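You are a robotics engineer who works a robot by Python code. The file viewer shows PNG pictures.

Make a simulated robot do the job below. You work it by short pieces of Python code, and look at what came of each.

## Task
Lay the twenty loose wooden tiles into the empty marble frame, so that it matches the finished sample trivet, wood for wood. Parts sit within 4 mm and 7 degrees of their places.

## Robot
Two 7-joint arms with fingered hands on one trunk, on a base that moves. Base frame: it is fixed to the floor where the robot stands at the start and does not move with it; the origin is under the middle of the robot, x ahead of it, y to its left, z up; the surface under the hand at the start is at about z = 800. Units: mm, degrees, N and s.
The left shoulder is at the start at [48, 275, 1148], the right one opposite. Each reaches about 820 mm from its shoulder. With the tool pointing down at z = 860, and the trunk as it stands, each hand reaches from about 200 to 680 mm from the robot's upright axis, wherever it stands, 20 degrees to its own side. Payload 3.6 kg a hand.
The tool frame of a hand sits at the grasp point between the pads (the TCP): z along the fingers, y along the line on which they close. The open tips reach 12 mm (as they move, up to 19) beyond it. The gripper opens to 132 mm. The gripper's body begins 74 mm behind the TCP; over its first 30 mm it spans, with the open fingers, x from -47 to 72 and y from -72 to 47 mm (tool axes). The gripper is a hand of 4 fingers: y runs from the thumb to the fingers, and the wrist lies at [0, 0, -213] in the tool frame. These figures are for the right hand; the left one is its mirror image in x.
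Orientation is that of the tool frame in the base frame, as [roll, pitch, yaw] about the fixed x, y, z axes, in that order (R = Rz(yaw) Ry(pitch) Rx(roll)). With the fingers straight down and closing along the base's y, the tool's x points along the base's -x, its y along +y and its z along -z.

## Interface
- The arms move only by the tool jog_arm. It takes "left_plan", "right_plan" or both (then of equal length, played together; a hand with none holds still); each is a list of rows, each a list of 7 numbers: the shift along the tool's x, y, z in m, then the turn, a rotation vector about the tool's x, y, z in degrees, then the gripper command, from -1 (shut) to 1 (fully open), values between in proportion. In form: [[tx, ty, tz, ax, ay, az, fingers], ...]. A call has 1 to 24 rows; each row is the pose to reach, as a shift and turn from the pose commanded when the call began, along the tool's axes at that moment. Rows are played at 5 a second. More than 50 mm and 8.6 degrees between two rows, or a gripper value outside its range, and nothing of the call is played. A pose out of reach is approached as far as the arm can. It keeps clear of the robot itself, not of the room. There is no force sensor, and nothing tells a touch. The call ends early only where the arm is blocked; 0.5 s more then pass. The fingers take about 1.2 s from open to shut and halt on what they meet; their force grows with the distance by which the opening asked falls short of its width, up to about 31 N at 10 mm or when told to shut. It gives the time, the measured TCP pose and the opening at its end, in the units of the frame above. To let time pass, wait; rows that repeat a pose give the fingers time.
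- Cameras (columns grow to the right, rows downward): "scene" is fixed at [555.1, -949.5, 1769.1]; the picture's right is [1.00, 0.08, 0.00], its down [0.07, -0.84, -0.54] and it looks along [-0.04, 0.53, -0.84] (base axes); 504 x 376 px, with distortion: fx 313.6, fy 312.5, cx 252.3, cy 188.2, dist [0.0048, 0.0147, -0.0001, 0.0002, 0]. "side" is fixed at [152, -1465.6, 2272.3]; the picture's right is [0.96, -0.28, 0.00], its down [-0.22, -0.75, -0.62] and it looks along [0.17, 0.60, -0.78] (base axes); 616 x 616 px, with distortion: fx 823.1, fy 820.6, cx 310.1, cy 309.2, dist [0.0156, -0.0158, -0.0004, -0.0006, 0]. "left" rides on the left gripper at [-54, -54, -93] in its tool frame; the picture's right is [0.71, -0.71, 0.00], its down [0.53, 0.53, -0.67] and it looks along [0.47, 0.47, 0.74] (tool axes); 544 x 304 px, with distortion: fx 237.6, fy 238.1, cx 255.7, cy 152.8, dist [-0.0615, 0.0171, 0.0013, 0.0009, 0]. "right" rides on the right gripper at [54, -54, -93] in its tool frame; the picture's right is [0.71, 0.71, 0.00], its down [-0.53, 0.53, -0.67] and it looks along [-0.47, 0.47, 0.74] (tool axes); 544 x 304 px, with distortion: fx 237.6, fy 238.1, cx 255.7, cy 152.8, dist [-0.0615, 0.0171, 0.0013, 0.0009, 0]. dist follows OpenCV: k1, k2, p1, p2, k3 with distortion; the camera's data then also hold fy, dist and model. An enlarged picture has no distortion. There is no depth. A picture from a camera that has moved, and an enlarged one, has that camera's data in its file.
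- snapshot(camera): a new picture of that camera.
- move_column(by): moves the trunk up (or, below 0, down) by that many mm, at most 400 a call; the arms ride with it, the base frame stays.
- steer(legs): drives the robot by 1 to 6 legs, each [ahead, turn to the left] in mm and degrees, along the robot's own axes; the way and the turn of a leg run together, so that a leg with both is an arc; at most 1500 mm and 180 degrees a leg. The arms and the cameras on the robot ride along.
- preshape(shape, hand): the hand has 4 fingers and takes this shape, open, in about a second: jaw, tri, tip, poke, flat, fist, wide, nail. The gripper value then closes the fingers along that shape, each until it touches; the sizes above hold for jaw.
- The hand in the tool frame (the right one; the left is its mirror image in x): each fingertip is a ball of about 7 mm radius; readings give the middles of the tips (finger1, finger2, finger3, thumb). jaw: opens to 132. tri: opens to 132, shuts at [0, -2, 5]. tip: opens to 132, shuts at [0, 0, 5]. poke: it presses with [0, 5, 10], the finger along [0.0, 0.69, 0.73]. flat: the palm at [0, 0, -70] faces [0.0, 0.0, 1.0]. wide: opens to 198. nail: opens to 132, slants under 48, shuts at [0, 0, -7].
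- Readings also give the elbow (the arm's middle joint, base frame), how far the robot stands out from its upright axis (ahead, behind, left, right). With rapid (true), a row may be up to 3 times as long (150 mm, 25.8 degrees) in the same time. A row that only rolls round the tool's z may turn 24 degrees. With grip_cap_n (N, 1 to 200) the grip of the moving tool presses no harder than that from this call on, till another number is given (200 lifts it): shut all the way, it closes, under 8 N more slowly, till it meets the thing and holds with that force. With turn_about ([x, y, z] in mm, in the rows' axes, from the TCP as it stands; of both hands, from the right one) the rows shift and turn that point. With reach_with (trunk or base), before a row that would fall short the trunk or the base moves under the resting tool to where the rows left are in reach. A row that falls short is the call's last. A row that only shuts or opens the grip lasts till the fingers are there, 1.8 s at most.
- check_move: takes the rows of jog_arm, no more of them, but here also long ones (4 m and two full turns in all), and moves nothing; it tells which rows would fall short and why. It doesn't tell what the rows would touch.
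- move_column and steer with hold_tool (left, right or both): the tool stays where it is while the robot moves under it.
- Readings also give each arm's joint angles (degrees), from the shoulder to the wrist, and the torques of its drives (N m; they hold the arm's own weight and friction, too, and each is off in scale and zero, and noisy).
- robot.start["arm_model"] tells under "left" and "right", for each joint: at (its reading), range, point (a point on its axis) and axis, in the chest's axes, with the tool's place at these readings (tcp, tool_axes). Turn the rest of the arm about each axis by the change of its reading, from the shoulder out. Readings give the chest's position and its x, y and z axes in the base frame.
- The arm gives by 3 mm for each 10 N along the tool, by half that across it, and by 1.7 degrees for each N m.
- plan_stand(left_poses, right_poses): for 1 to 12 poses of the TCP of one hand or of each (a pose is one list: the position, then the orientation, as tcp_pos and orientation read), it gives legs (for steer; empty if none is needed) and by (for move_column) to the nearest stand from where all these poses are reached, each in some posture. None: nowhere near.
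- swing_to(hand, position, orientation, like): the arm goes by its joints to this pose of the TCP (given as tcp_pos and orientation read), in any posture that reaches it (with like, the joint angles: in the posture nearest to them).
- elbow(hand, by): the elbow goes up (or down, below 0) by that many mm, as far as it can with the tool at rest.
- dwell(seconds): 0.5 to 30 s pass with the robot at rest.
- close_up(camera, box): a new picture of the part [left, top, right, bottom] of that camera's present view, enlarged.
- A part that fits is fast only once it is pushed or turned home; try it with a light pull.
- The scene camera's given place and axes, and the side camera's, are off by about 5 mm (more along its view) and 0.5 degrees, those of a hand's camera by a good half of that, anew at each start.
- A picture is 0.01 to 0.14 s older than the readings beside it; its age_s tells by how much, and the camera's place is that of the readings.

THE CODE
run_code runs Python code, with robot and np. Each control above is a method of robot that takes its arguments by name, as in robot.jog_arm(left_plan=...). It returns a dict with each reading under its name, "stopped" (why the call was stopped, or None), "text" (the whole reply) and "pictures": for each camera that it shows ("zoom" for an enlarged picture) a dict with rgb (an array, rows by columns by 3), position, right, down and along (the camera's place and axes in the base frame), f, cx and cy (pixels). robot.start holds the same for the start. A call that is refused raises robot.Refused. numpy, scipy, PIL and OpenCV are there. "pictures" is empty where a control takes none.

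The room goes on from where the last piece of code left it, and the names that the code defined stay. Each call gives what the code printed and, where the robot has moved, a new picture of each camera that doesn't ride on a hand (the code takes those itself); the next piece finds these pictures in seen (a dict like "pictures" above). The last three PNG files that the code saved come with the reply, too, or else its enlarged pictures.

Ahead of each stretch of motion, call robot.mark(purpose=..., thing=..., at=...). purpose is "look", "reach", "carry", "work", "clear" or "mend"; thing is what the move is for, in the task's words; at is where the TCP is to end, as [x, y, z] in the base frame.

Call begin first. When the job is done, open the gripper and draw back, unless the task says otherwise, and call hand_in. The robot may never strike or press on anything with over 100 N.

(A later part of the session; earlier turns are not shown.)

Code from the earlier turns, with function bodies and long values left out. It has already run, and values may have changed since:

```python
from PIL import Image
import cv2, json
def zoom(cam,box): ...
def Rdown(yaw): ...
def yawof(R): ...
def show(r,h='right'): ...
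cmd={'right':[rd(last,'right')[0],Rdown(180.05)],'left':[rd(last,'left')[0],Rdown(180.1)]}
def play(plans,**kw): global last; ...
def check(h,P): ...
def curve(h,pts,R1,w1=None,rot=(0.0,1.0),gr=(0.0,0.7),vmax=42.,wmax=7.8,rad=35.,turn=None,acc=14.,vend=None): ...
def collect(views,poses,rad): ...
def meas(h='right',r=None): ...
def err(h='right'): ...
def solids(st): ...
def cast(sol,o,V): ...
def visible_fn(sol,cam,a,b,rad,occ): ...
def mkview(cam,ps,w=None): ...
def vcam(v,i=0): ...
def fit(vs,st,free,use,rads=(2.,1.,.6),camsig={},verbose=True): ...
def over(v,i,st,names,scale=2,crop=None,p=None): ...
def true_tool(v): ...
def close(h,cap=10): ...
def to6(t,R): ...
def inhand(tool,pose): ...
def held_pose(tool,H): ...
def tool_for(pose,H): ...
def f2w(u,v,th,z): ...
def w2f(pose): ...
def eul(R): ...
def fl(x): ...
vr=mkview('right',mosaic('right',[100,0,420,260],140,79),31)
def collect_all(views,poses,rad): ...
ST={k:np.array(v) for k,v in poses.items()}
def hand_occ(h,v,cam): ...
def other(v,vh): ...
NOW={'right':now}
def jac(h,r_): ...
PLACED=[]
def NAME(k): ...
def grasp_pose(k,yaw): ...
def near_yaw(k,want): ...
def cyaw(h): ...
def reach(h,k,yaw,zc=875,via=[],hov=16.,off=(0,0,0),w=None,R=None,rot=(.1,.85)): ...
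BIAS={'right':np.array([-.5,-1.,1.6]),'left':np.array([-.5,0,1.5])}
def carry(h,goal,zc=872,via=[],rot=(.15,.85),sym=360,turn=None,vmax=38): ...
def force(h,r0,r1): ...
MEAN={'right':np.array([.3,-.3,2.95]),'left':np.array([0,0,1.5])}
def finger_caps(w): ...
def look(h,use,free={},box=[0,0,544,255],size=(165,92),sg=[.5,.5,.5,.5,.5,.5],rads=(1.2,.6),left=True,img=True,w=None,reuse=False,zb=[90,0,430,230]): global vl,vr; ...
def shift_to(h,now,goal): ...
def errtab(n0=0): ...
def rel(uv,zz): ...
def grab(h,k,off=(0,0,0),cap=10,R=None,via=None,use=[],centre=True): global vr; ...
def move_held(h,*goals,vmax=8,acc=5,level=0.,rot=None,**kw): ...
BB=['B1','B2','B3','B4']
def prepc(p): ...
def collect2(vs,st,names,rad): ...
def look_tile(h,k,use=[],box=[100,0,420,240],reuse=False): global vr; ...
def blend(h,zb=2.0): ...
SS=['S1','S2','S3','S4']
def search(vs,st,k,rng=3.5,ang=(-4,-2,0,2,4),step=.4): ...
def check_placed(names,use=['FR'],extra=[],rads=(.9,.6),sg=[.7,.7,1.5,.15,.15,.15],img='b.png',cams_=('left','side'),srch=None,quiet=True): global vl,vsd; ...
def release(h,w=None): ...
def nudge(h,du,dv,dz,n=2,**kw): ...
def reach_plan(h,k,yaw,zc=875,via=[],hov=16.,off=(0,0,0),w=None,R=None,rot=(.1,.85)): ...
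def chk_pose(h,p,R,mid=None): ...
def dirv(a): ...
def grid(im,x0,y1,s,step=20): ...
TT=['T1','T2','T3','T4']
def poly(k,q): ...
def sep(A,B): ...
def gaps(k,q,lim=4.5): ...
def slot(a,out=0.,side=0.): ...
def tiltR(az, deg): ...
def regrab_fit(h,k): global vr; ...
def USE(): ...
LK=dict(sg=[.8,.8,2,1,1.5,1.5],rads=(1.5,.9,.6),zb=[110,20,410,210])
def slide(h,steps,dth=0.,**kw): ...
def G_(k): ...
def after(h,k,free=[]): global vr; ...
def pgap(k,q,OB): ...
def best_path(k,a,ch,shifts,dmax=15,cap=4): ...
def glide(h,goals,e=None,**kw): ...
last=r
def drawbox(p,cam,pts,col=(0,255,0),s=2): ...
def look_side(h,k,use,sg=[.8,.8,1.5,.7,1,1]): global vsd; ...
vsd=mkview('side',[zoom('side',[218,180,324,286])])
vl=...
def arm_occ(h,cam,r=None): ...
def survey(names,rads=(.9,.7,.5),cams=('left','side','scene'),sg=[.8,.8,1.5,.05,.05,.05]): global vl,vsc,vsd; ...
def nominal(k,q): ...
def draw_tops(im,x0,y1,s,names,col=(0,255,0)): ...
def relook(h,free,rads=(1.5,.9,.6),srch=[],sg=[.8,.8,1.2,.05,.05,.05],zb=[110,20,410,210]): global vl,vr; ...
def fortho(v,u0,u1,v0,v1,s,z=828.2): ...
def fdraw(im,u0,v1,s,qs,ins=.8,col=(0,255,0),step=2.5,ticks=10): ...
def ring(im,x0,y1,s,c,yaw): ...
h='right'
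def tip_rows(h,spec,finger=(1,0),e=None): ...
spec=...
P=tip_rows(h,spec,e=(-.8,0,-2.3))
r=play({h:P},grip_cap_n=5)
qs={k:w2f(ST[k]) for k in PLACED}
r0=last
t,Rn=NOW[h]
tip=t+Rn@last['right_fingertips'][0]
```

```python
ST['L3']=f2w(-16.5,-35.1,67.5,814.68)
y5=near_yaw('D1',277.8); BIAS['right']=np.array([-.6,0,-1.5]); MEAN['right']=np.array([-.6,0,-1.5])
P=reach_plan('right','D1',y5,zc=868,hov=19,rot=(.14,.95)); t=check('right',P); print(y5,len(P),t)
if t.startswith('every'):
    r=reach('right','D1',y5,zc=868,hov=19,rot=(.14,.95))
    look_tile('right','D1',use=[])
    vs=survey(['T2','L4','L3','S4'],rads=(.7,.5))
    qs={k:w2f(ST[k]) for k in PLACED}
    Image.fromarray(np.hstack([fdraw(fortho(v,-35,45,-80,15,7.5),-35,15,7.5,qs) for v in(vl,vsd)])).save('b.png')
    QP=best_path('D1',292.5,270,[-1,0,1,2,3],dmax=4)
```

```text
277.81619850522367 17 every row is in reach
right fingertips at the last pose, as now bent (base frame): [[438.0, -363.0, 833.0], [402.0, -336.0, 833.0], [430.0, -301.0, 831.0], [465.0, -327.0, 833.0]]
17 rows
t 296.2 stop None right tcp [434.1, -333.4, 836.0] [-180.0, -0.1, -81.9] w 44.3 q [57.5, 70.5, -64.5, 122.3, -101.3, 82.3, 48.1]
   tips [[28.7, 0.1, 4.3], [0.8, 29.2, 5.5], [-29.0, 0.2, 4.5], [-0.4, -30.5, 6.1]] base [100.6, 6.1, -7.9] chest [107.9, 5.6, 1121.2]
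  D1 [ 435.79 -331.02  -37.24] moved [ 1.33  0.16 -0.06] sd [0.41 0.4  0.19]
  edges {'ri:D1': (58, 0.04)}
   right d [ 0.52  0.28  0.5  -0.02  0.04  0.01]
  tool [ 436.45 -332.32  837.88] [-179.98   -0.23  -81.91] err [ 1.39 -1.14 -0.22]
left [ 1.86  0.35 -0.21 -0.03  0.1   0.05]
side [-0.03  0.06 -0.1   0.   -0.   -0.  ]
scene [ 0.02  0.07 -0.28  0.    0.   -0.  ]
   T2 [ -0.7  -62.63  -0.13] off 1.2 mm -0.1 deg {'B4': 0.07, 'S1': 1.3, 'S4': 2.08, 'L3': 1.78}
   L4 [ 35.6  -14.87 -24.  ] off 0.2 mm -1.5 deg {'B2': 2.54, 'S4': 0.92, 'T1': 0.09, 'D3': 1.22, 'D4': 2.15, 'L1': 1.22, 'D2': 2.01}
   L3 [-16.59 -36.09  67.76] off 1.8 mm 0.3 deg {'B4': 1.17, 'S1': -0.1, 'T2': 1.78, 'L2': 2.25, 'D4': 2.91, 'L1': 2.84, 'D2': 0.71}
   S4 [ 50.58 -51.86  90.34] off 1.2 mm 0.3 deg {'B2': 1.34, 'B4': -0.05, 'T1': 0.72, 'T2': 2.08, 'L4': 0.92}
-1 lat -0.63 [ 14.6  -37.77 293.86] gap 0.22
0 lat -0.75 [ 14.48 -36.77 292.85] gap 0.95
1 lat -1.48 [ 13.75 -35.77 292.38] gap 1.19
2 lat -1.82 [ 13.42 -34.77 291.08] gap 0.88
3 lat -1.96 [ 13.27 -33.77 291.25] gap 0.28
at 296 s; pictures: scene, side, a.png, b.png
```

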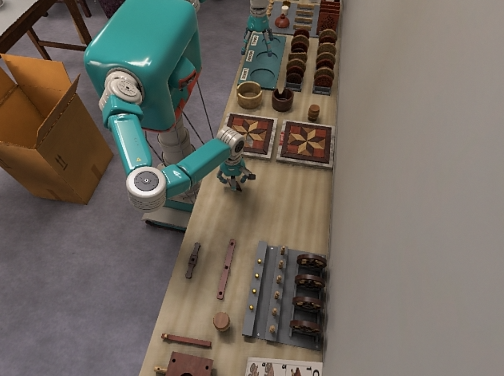

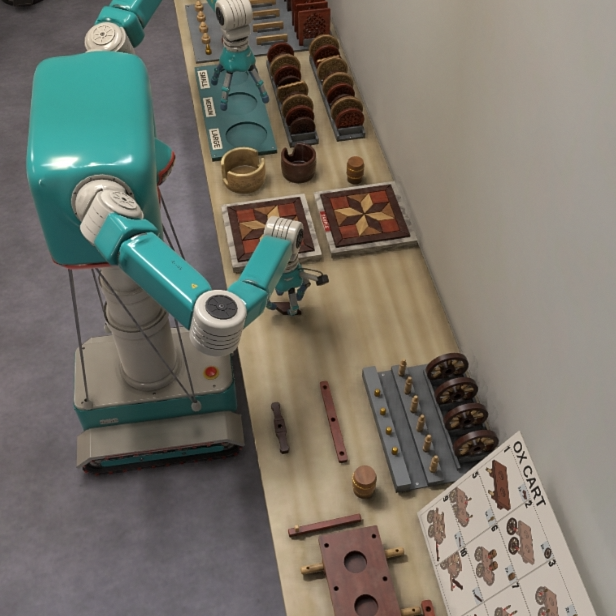

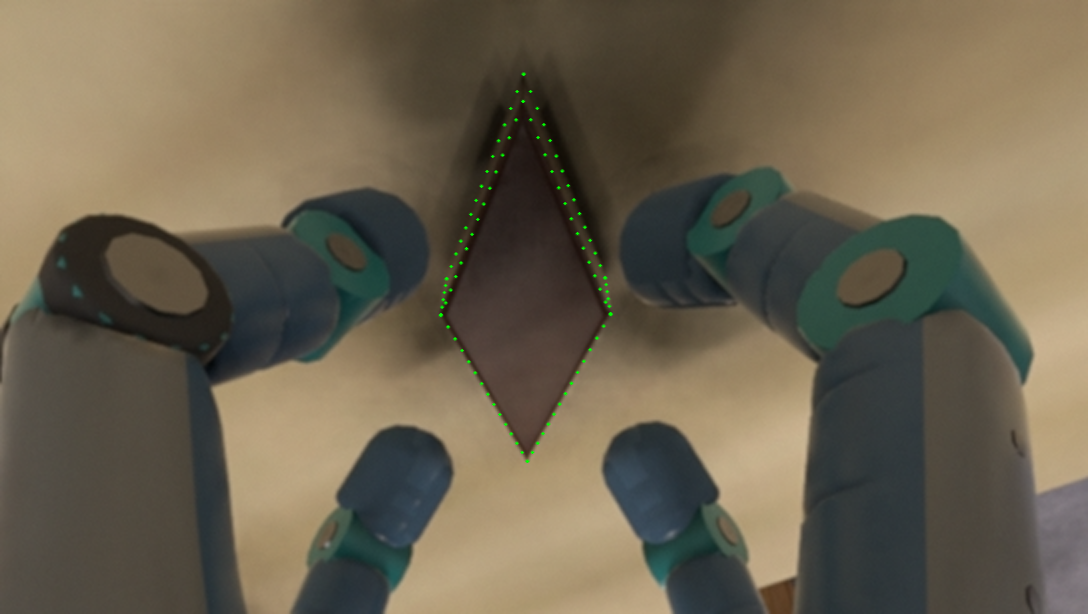

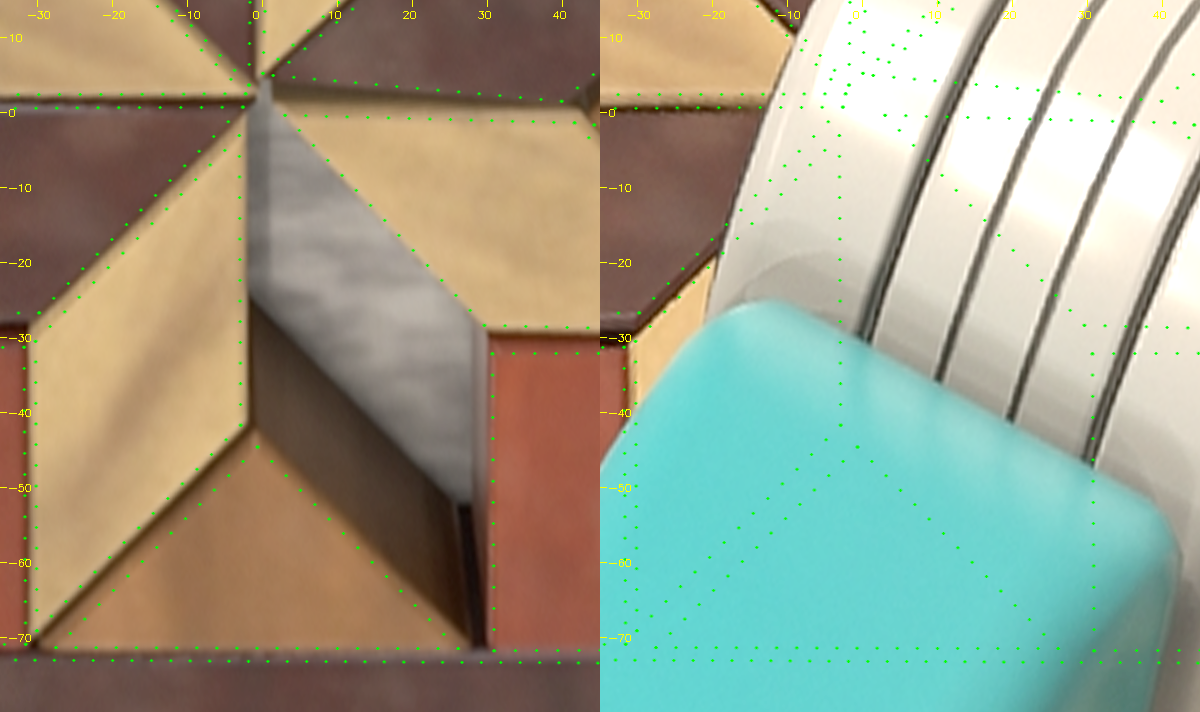

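```python
MEAN['right']=np.array([.3,-.3,-.5])
blend('right',-.6); print(NOW['right'][0]); grab('right','D1',off=(0,0,.7),cap=5); regrab_fit('right','D1')
print('err',NOW['right'][0]-cmd['right'][0])
```

```text
[ 436.45 -332.32  837.67]
4 rows; at grasp [-0.81 -1.02 -1.53]
t 298.4 stop None right tcp [434.5, -331.8, 816.8] [180.0, -0.1, -82.4] w 25.7 q [55.6, 69.3, -65.6, 121.3, -103.9, 80.8, 48.5]
   tips [[20.5, 0.2, 5.0], [0.2, 21.3, 6.3], [-21.2, -0.1, 5.7], [-0.5, -20.5, 5.6]] base [100.6, 6.1, -7.9] chest [107.9, 5.5, 1121.2]
  D1 [ 435.23 -332.2   -40.14  802.01    0.01    0.01] moved [-0.07  0.2  -2.9   0.01  0.01  0.01] sd [0.5  0.48 0.2  0.1  0.19 0.19]
  edges {'ri:D1': (41, 0.03)}
   right d [ 0.02 -0.12  0.09  0.01  0.   -0.  ]
  H [-0.57  0.3  15.32] tool [ 435.61 -332.67  817.33]
(array([-0.9,  0.6]), 0)
  D1 [ 434.94 -331.97  -40.18  802.      0.01    0.02] moved [ 0.61 -0.37 -0.04  0.    0.01  0.02] sd [0.5  0.48 0.21 0.1  0.2  0.19]
  edges {'ri:D1': (40, 0.04)}
   right d [ 0.02  0.08  0.12 -0.    0.   -0.  ]
  H [-0.68  0.43 15.45] tool [ 435.46 -332.54  817.45]
err [ 0.63 -2.33 -1.28]
at 298 s; pictures: scene, side, b.png
```

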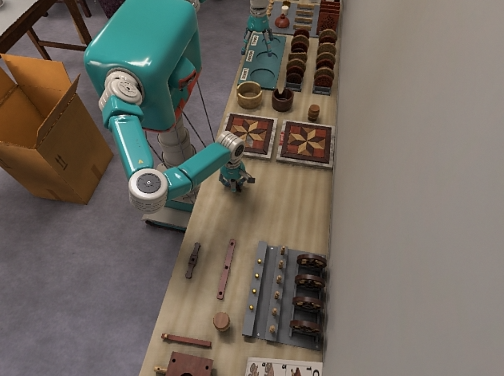

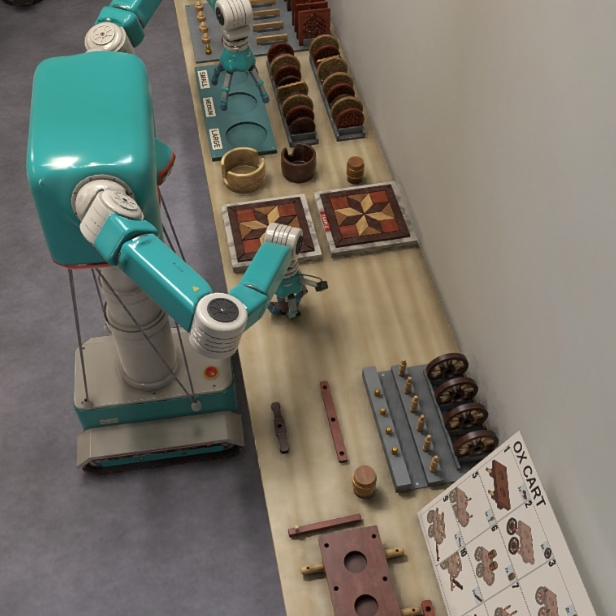

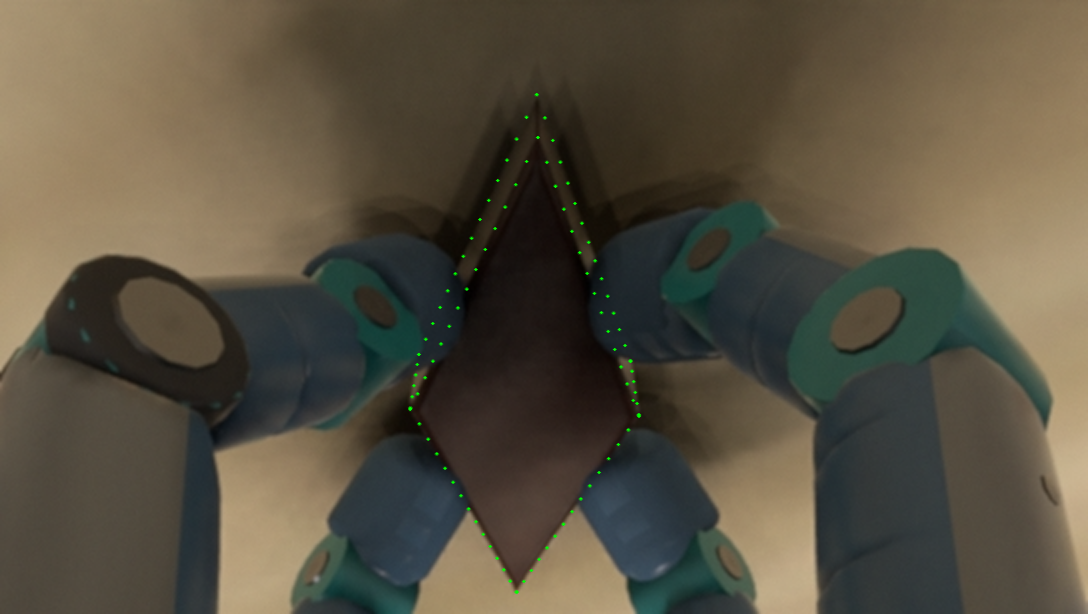

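```python
BIAS['right']=np.array([0,0,-1.2])
r=carry('right',(13.9,-35.8,292.4,831.5),zc=862,sym=180,rot=(.2,.9))
look('right',USE(),**LK); G_('D1')
```

```text
13 rows, yaw 245.06390429120546
t 301.4 stop None right tcp [469.7, -130.3, 845.9] [180.0, -0.5, -114.7] w 26.3 q [70.7, 34.7, -68.1, 109.0, -104.0, 93.5, 102.8]
   tips [[20.5, 0.2, 5.0], [0.2, 21.3, 6.3], [-21.2, -0.1, 5.7], [-0.5, -20.5, 5.6]] base [100.6, 6.1, -7.9] chest [107.4, 5.3, 1118.6]
  D1 [ 470.45 -130.85  -72.4   831.66    0.44    1.14] moved [-0.11 -0.25  0.13 -0.32  0.71  1.05] sd [0.13 0.16 0.18 0.13 0.39 0.68]
  edges {'ri:D1': (40, 0.07), 'ri:FR': (109, 0.03), 'ri:B2': (30, 0.07), 'ri:B3': (26, 0.21), 'ri:B1': (24, 0.16), 'ri:B4': (43, 0.32), 'ri:S1': (11, 0.12), 'ri:S4': (38, 0.17), 'ri:S3': (40, 0.16), 'ri:T3': (13, 0.2), 'ri:T2': (18, 0.05), 'ri:L2': (6, 0.1), 'ri:D3': (9, 0.18), 'ri:L4': (3, 0.05), 'ri:D4': (32, 0.43), 'ri:L1': (20, 0.03), 'ri:D2': (8, 0.19), 'ri:L3': (2, 0.1), 'le:D1': (21, 0.11), 'le:FR': (236, 0.07), 'le:B2': (63, 0.04), 'le:B3': (73, 0.02), 'le:B1': (65, 0.03), 'le:B4': (48, 0.09), 'le:S1': (59, 0.06), 'le:S4': (25, 0.21), 'le:S2': (31, 0.1), 'le:S3': (28, 0.08), 'le:T1': (25, 0.15), 'le:T4': (13, 0.15), 'le:T3': (30, 0.05), 'le:L2': (32, 0.07), 'le:D3': (36, 0.1), 'le:L4': (32, 0.05), 'le:D4': (33, 0.19), 'le:L1': (44, 0.06), 'le:D2': (44, 0.29), 'le:L3': (18, 0.07)}
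   right d [ 1.02 -0.16 -0.5   0.06  0.   -0.08]
  tool [ 470.69 -131.31  847.45] [-179.99   -0.45 -114.66] err [-1.14 -1.7  -0.7 ] [-0.27  0.09  0.28]
  HELD D1 in frame [ 12.83 -37.9  -67.19 831.66   0.44   1.14] H [-0.44  0.42 15.79]
  gaps {'B4': -0.19, 'S4': 2.61, 'T2': -1.01, 'L4': 3.31, 'D4': 3.98, 'D2': 2.46, 'L3': 0.47}
at 301 s; pictures: scene, side, a.png
```

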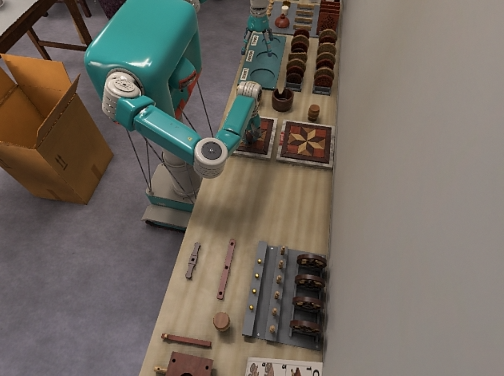

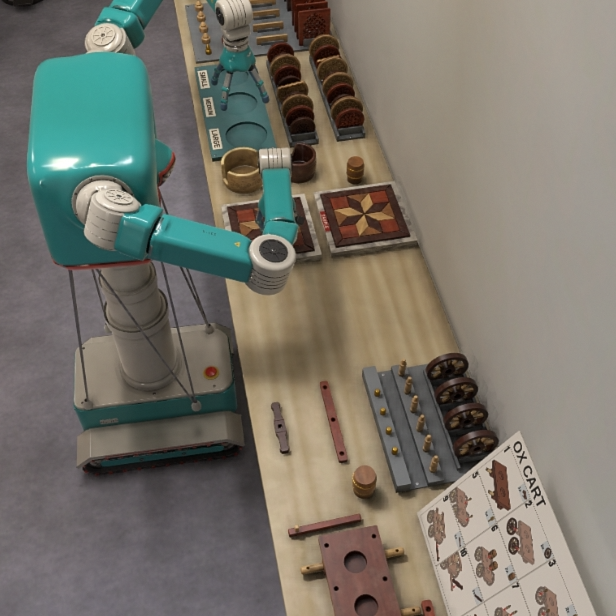

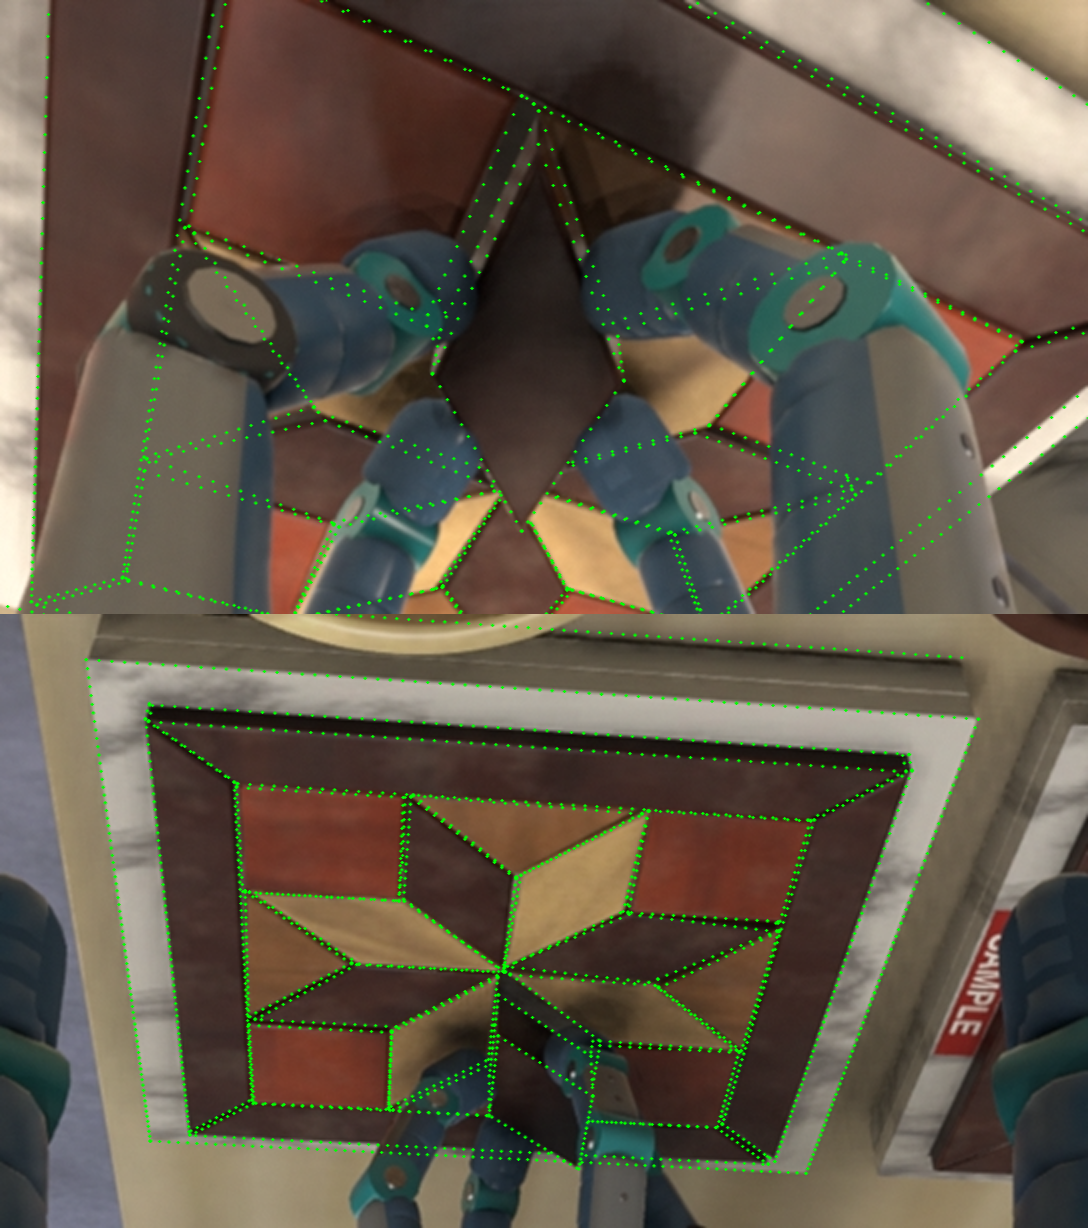

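```python
r0=last
slide('right',[(0.5,0.9,-.7),(0.9,1.7,-1.8),(0.95,1.9,-2.7)],dth=-.3,grip_cap_n=4)
print(force('right',r0,last))
look('right',USE(),**LK); G_('D1')
```

```text
[-0.16 -0.29  0.46]
  D1 [ 471.99 -128.05  -72.88  828.15   -0.7     0.1 ] moved [ 0.06 -0.06 -0.03  0.15 -1.14 -1.08] sd [0.13 0.18 0.18 0.14 0.4  0.73]
  edges {'ri:D1': (36, 0.03), 'ri:FR': (100, 0.04), 'ri:B2': (28, 0.07), 'ri:B3': (28, 0.21), 'ri:B1': (23, 0.13), 'ri:B4': (35, 0.28), 'ri:S1': (12, 0.08), 'ri:S4': (38, 0.28), 'ri:S3': (36, 0.14), 'ri:T1': (2, 0.03), 'ri:T3': (17, 0.19), 'ri:T2': (29, 0.1), 'ri:L2': (9, 0.2), 'ri:D3': (10, 0.05), 'ri:L4': (3, 0.17), 'ri:D4': (33, 0.37), 'ri:L1': (21, 0.04), 'ri:D2': (6, 0.29), 'le:D1': (15, 0.13), 'le:FR': (236, 0.07), 'le:B2': (63, 0.04), 'le:B3': (73, 0.02), 'le:B1': (65, 0.03), 'le:B4': (47, 0.09), 'le:S1': (59, 0.06), 'le:S4': (19, 0.22), 'le:S2': (31, 0.1), 'le:S3': (28, 0.08), 'le:T1': (25, 0.14), 'le:T4': (13, 0.15), 'le:T3': (30, 0.05), 'le:T2': (2, 0.02), 'le:L2': (32, 0.07), 'le:D3': (36, 0.12), 'le:L4': (17, 0.03), 'le:D4': (33, 0.16), 'le:L1': (44, 0.05), 'le:D2': (44, 0.29), 'le:L3': (24, 0.08)}
   right d [ 1.01 -0.36  0.02  0.04  0.03 -0.13]
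  tool [ 472.15 -128.45  843.81] [ 180.     -0.48 -115.1 ] err [-0.81 -0.64 -1.64] [-0.28  0.11  0.14]
  HELD D1 in frame [ 14.11 -34.97 -67.67 828.15  -0.7    0.1 ] H [-0.43  0.31 15.66]
  gaps {'B4': 2.62, 'S4': 1.28, 'T2': 2.0, 'L2': 2.86, 'D3': 4.33, 'L4': 0.39, 'D4': 0.81, 'L1': 1.75, 'D2': 1.43, 'L3': 1.76}
at 302 s; pictures: scene, side, a.png
```

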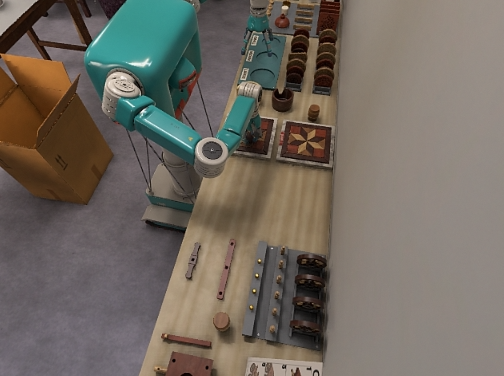

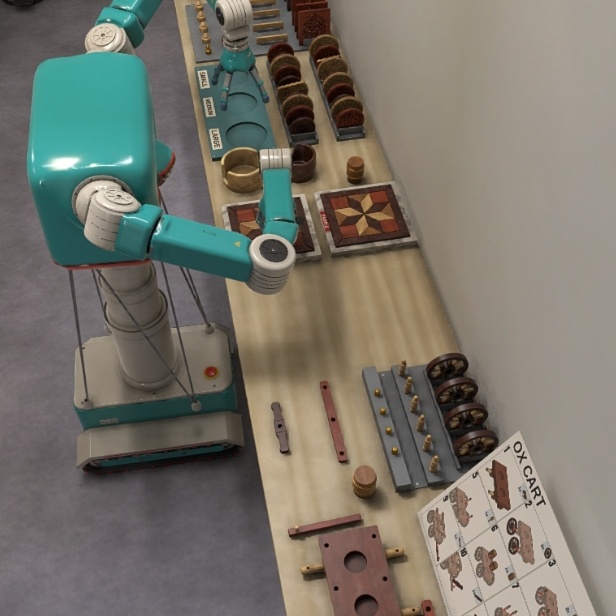

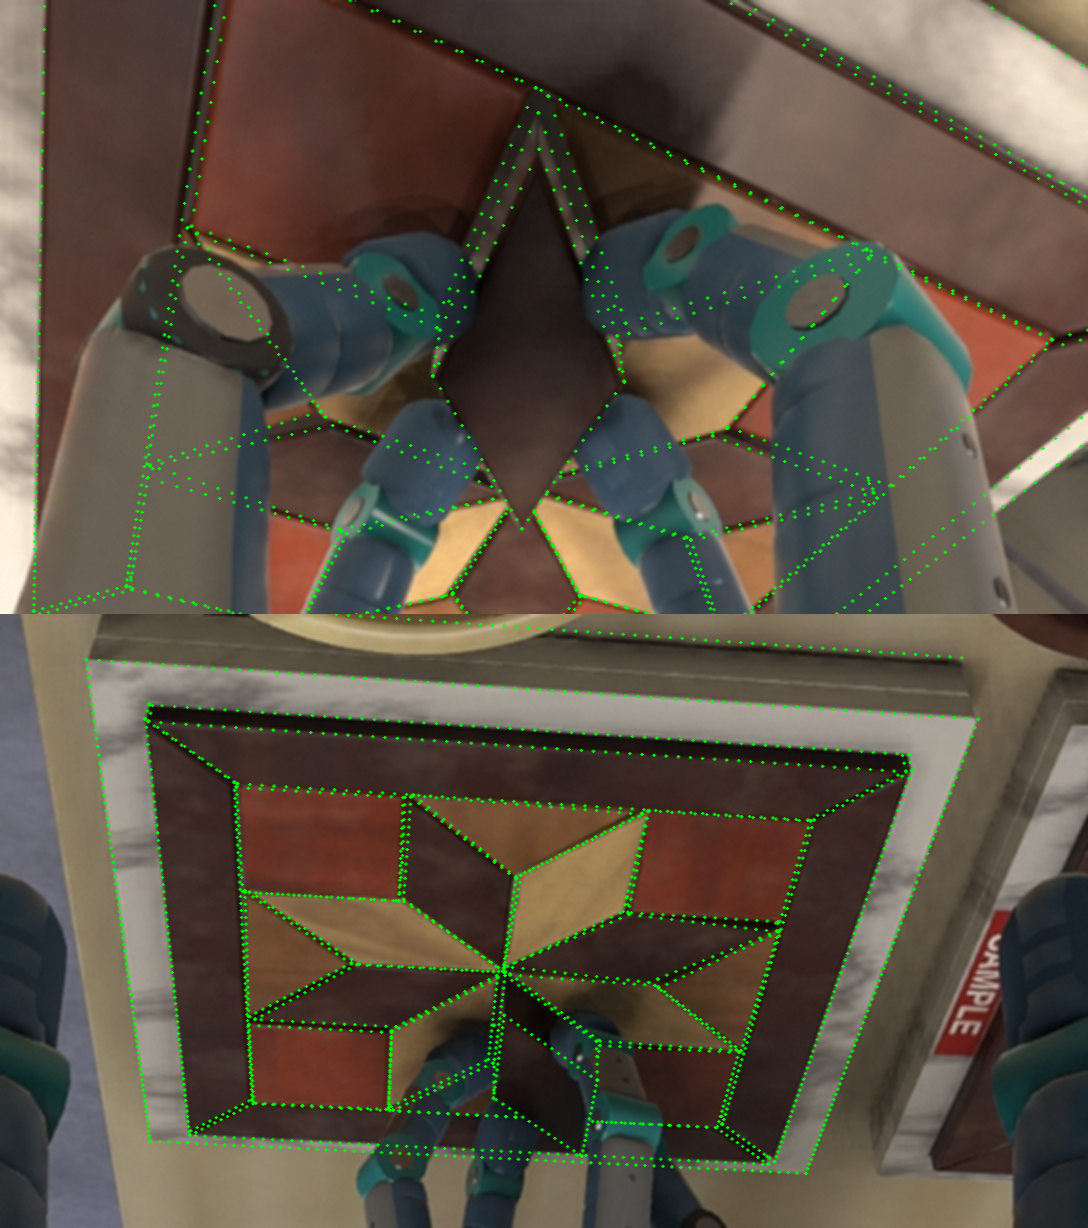

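```python
r0=last
slide('right',[(-0.1,-0.5,-.8),(-0.1,-0.7,-2.0),(-0.1,-0.8,-3.0),(-0.1,-0.8,-3.6)],grip_cap_n=3)
print(force('right',r0,last),last['right_fingertips'])
look('right',USE(),**LK); G_('D1')
```

```text
[ 0.18 -0.01 -0.52] [[22.0, 0.3, 4.2], [0.2, 21.3, 6.3], [-21.2, -0.1, 5.7], [0.4, -19.5, 5.5]]
  D1 [ 472.03 -129.5   -72.87  824.98   -0.41   -0.99] moved [ 0.2   0.06  0.02 -0.05  0.32 -1.11] sd [0.24 0.19 0.21 0.15 0.44 0.91]
  edges {'ri:D1': (26, 0.02), 'ri:FR': (97, 0.06), 'ri:B2': (28, 0.07), 'ri:B3': (23, 0.27), 'ri:B1': (22, 0.14), 'ri:B4': (37, 0.2), 'ri:S1': (11, 0.08), 'ri:S4': (28, 0.26), 'ri:S3': (39, 0.11), 'ri:T1': (4, 0.03), 'ri:T3': (17, 0.14), 'ri:T2': (13, 0.07), 'ri:L2': (11, 0.15), 'ri:D3': (14, 0.21), 'ri:L4': (6, 0.11), 'ri:D4': (36, 0.42), 'ri:L1': (26, 0.05), 'ri:D2': (9, 0.22), 'ri:L3': (2, 0.13), 'le:D1': (15, 0.11), 'le:FR': (236, 0.07), 'le:B2': (63, 0.04), 'le:B3': (73, 0.02), 'le:B1': (65, 0.03), 'le:B4': (47, 0.09), 'le:S1': (57, 0.07), 'le:S4': (18, 0.21), 'le:S2': (31, 0.1), 'le:S3': (28, 0.08), 'le:T1': (25, 0.14), 'le:T4': (13, 0.1), 'le:T3': (30, 0.05), 'le:T2': (3, 0.02), 'le:L2': (32, 0.06), 'le:D3': (36, 0.12), 'le:L4': (25, 0.05), 'le:D4': (33, 0.19), 'le:L1': (44, 0.06), 'le:D2': (44, 0.28), 'le:L3': (23, 0.24)}
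   right d [ 0.9  -0.18  0.72 -0.04 -0.   -0.05]
  tool [ 471.99 -129.95  840.72] [ 179.97   -0.49 -115.1 ] err [-0.79 -1.35 -1.13] [-0.29  0.14  0.14]
  HELD D1 in frame [ 14.28 -36.42 -67.66 824.98  -0.41  -0.99] H [-0.56  0.15 15.73]
  gaps {'B4': 1.18, 'S4': 1.11, 'T2': 1.1, 'L2': 4.03, 'L4': 1.28, 'D4': 1.6, 'L1': 3.2, 'D2': 2.57, 'L3': 1.92}
at 304 s; pictures: scene, side, a.png
```

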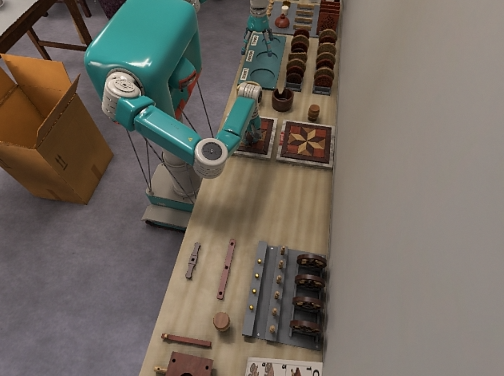

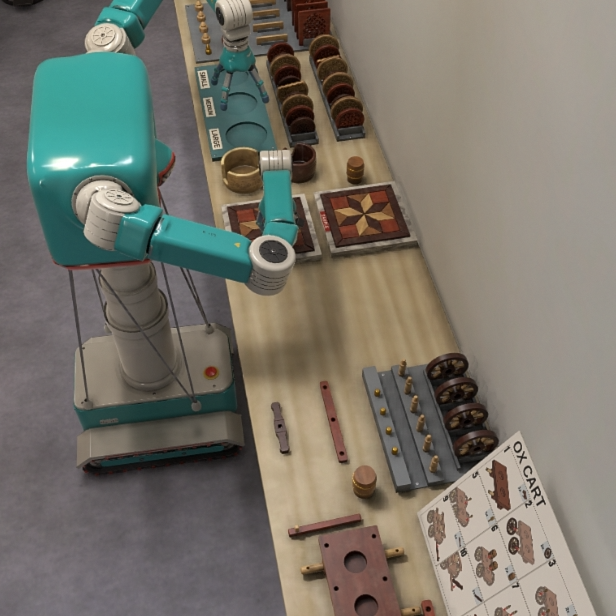

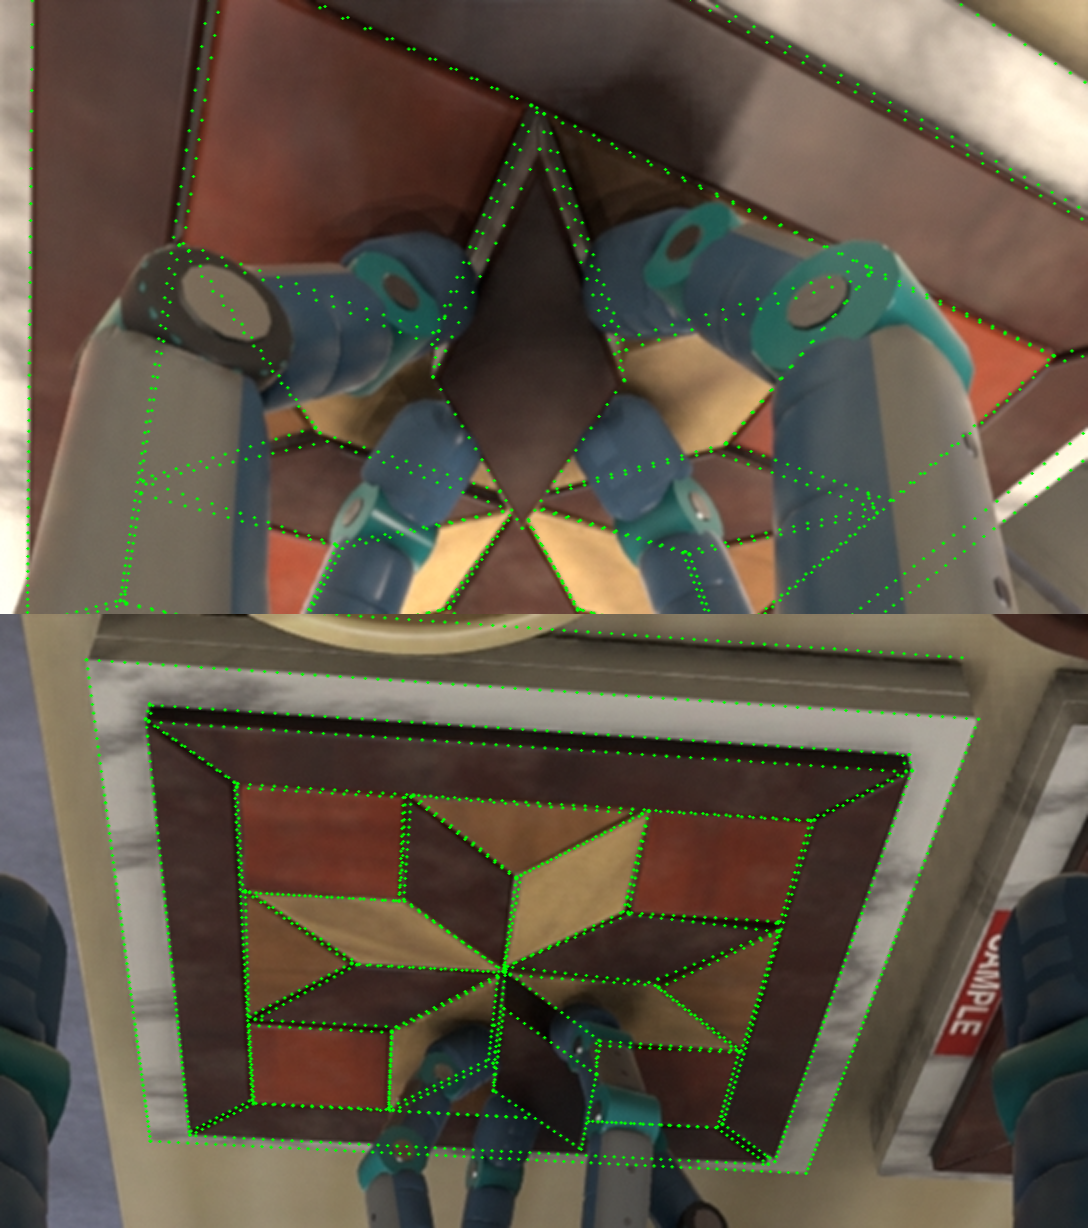

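```python
release('right',35.5)
relook('right',['D1'],rads=(1.2,.8,.6))
qs={k:w2f(ST[k]) for k in PLACED}
Image.fromarray(np.hstack([fdraw(fortho(v,-10,78,-78,40,6.3),-10,40,6.3,qs) for v in(vr,vl)])).save('b.png')
```

```text
t 304.7 w 33.4 [[24.4, -0.3, 5.0], [0.0, 24.5, 5.9], [-24.4, 0.2, 5.7], [0.7, -23.7, 5.5]]
  tool [ 471.75 -130.15  840.33] [-179.99   -0.49 -115.12] err [-1.03 -1.56 -1.52]
   D1 [ 13.77 -36.04 -69.27 814.67  -0.01  -0.  ]
  gaps {'B4': 1.16, 'S4': 1.49, 'T2': 0.03, 'L2': 3.79, 'L4': 1.34, 'D4': 1.51, 'L1': 2.43, 'D2': 2.36, 'L3': 1.25}
at 305 s; pictures: scene, side, c.png, a.png, b.png
```

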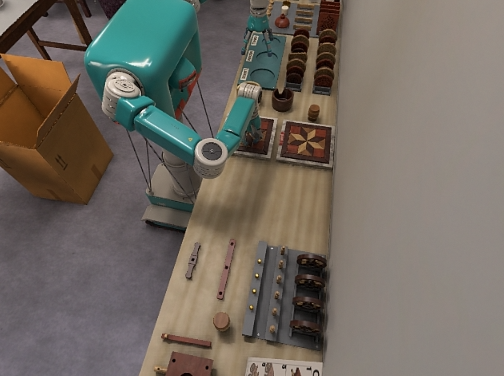

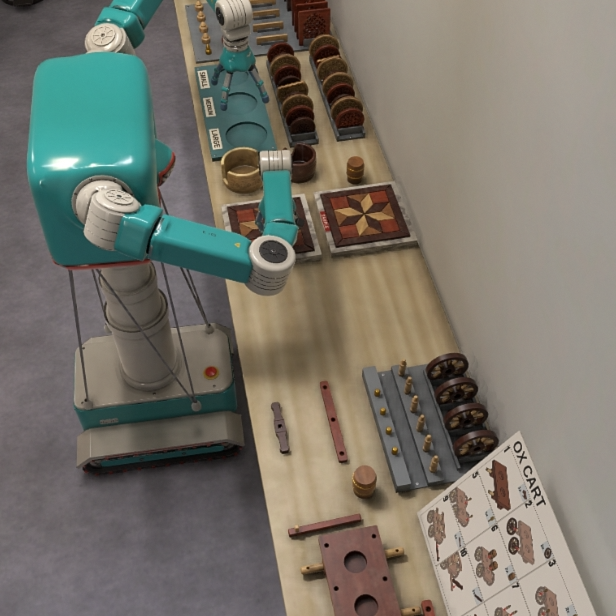

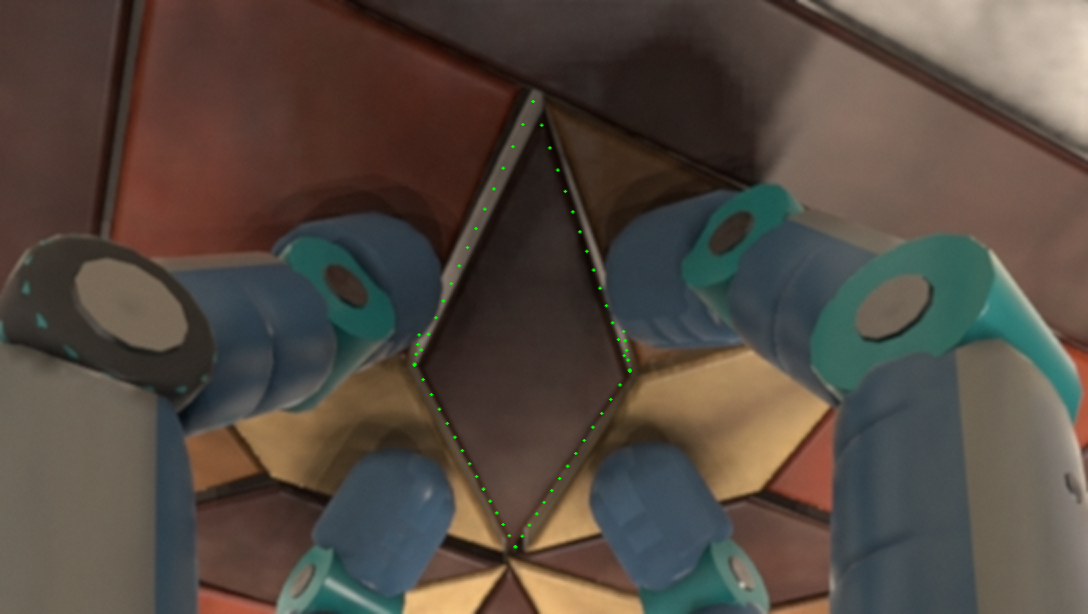

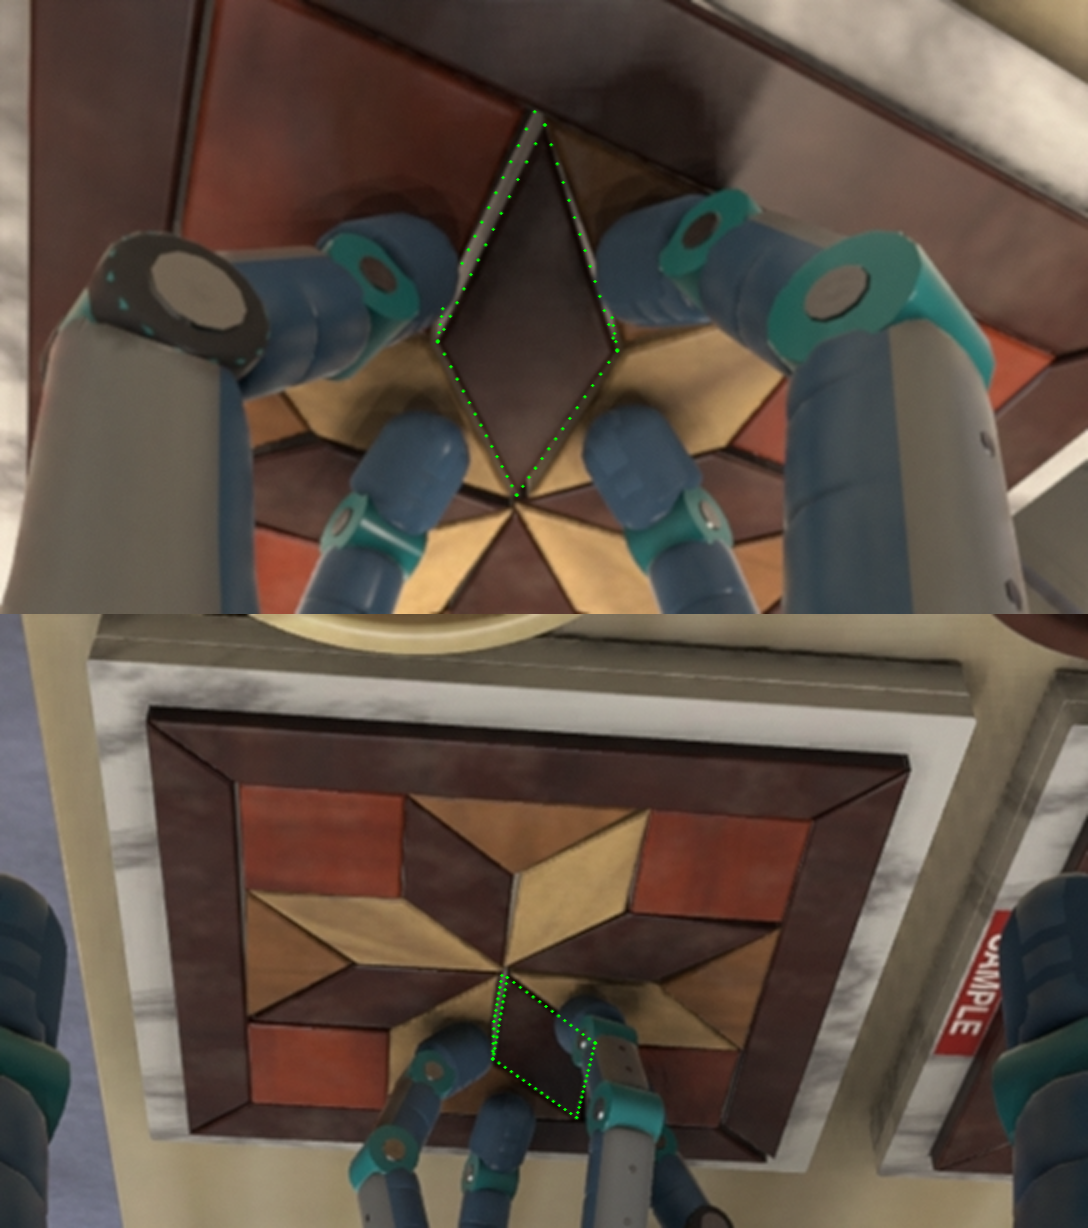

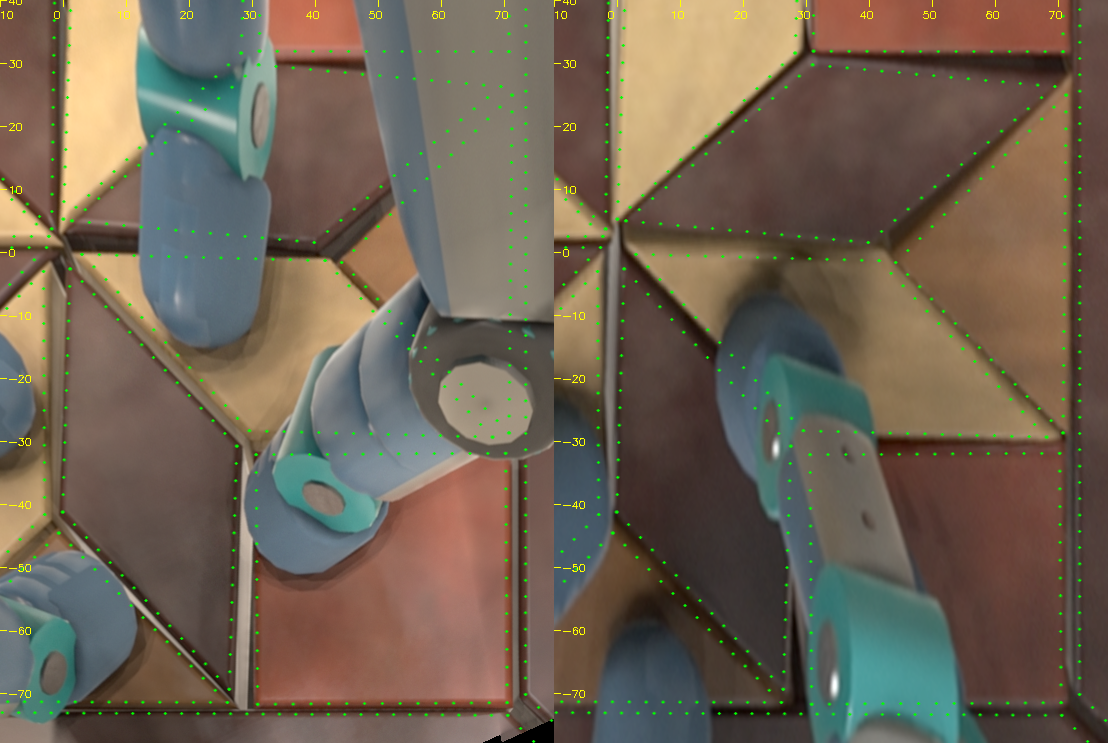

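```python
h='right'; p0=cmd[h][0]; end=np.array([410.,-540,950])
robot.mark(purpose='clear',thing='the finished trivet',at=fl(end))
P=curve(h,[[p0[0],p0[1],900],end],cmd[h][1],132,rad=45,turn=0.,gr=(.08,.7))
t=check(h,P); print(len(P),t)
if t.startswith('every'):
    r=play({h:P},grip_cap_n=200); show(r)
    vs=survey(BB+TT+SS+['L1','L2','L3','L4','D1','D2','D3','D4'],rads=(.6,.45))
    qs={k:w2f(ST[k]) for k in PLACED}
    Image.fromarray(fdraw(fortho(vl,-100,100,-100,100,5.6),-100,100,5.6,qs)).save('b.png'); Image.fromarray(fdraw(fortho(vsd,-100,100,-100,100,5.6),-100,100,5.6,qs)).save('c.png')
    Image.fromarray(cv2.resize(zoom('side',[215,150,425,300])['rgb'],None,fx=1.8,fy=1.8,interpolation=cv2.INTER_CUBIC)).save('a.png')
```

```text
15 every row is in reach
right fingertips at the last pose, as now bent (base frame): [[399.0, -562.0, 945.0], [387.0, -530.0, 944.0], [420.0, -517.0, 945.0], [431.0, -550.0, 944.0]]
t 308.2 stop None right tcp [409.3, -540.1, 949.5] [179.8, -0.4, -115.2] w 131.7 q [49.7, 100.4, -49.1, 107.3, -79.2, 83.7, 39.8]
   tips [[72.3, -0.2, 4.8], [-0.1, 73.0, 5.1], [-74.1, 0.8, 5.3], [0.3, -72.4, 4.9]] base [100.6, 6.2, -7.9] chest [107.1, 5.3, 1118.8]
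left [ 1.88  0.6  -0.22  0.01  0.1   0.04]
side [-0.04  0.13 -0.17  0.   -0.    0.  ]
scene [ 0.03  0.1  -0.32  0.    0.   -0.  ]
   B1 [-82.65   1.87 -89.91] off 1.9 mm 0.1 deg {'B3': -0.16, 'B4': 0.83, 'S1': 0.38, 'S3': 0.6, 'T4': 0.16, 'L1': 2.44, 'D2': 2.58}
   B2 [82.6   1.01 90.02] off 1.1 mm 0.0 deg {'B3': 0.86, 'B4': 2.76, 'S4': 1.61, 'S2': 0.78, 'T1': 0.69, 'D3': 1.54, 'L4': 2.38}
   B3 [ -0.55  82.52 179.88] off 0.6 mm -0.1 deg {'B2': 0.86, 'B1': -0.16, 'S2': 0.12, 'S3': 0.99, 'T3': -0.02, 'L2': 0.31, 'D4': 0.66}
   B4 [ -1.6  -81.76  -0.09] off 1.7 mm -0.1 deg {'B2': 2.76, 'B1': 0.83, 'S1': -0.26, 'S4': -0.1, 'T2': -0.74, 'L3': 0.55, 'D1': 2.44}
   T1 [62.14 -2.24 89.82] off 2.3 mm -0.2 deg {'B2': 0.69, 'S4': 0.27, 'D3': 0.76, 'L4': -0.34}
   T2 [ -0.99 -62.7   -0.34] off 1.4 mm -0.3 deg {'B4': -0.74, 'S1': 1.06, 'S4': 1.83, 'L3': 1.43, 'D1': 1.95}
   T3 [  0.13  62.18 178.54] off 0.5 mm -1.5 deg {'B3': -0.02, 'S2': 1.39, 'S3': 2.49, 'L2': -0.19, 'D4': 0.38}
   T4 [-62.32   1.72 -90.88] off 1.8 mm -0.9 deg {'B1': 0.16, 'S3': -0.38, 'L1': 0.88, 'D2': 1.06}
   S1 [-51.48 -51.19   0.08] off 0.9 mm 0.1 deg {'B1': 0.38, 'B4': -0.26, 'T2': 1.06, 'D2': 2.64, 'L3': -0.21}
   S2 [51.08 51.57 -0.04] off 0.9 mm -0.0 deg {'B2': 0.78, 'B3': 0.12, 'T3': 1.39, 'L2': -0.04, 'D3': 0.42}
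   S3 [-51.42  50.86   0.09] off 0.7 mm 0.1 deg {'B3': 0.99, 'B1': 0.6, 'T4': -0.38, 'T3': 2.49, 'D4': 1.14, 'L1': -0.3}
   S4 [ 50.17 -51.13  89.61] off 0.7 mm -0.4 deg {'B2': 1.61, 'B4': -0.1, 'T1': 0.27, 'T2': 1.83, 'L4': 0.42, 'D1': 1.23}
   L1 [-35.24  16.14 -22.39] off 1.4 mm 0.1 deg {'B1': 2.44, 'S3': -0.3, 'T4': 0.88, 'L2': 0.76, 'D3': 1.33, 'L4': 1.37, 'D4': -0.2, 'D2': -0.58, 'L3': 2.81, 'D1': 0.87}
   L2 [14.83 37.71 65.43] off 1.9 mm -2.1 deg {'B3': 0.31, 'S2': -0.04, 'T3': -0.19, 'D3': -1.13, 'D4': -0.04, 'L1': 0.76, 'D2': 1.03, 'L3': 2.16, 'D1': 2.42}
   L3 [-16.61 -36.07  67.98] off 1.8 mm 0.5 deg {'B4': 0.55, 'S1': -0.21, 'T2': 1.43, 'L2': 2.16, 'L1': 2.81, 'D2': 0.68, 'D1': 1.42}
   L4 [ 35.63 -14.93 -23.94] off 0.2 mm -1.4 deg {'B2': 2.38, 'S4': 0.42, 'T1': -0.34, 'D3': 1.24, 'D4': 1.95, 'L1': 1.37, 'D2': 2.69, 'D1': -0.25}
   D1 [ 13.91 -33.95 -69.26] off 2.1 mm -1.8 deg {'B4': 2.44, 'S4': 1.23, 'T2': 1.95, 'L2': 2.42, 'L4': -0.25, 'D4': 1.39, 'L1': 0.87, 'D2': 1.6, 'L3': 1.42}
   D2 [-35.33 -12.82  23.66] off 2.1 mm 1.2 deg {'B1': 2.58, 'S1': 2.64, 'T4': 1.06, 'L2': 1.03, 'D3': 2.16, 'L4': 2.69, 'D4': -0.32, 'L1': -0.58, 'L3': 0.68, 'D1': 1.6}
   D3 [34.85 15.63 17.05] off 1.3 mm -5.4 deg {'B2': 1.54, 'S2': 0.42, 'T1': 0.76, 'L2': -1.13, 'L4': 1.24, 'D4': -0.42, 'L1': 1.33, 'D2': 2.16}
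   D4 [-15.18  36.9  112.34] off 1.1 mm -0.2 deg {'B3': 0.66, 'S3': 1.14, 'T3': 0.38, 'L2': -0.04, 'D3': -0.42, 'L4': 1.95, 'L1': -0.2, 'D2': -0.32, 'D1': 1.39}
at 308 s; pictures: scene, side, b.png, c.png, a.png
```

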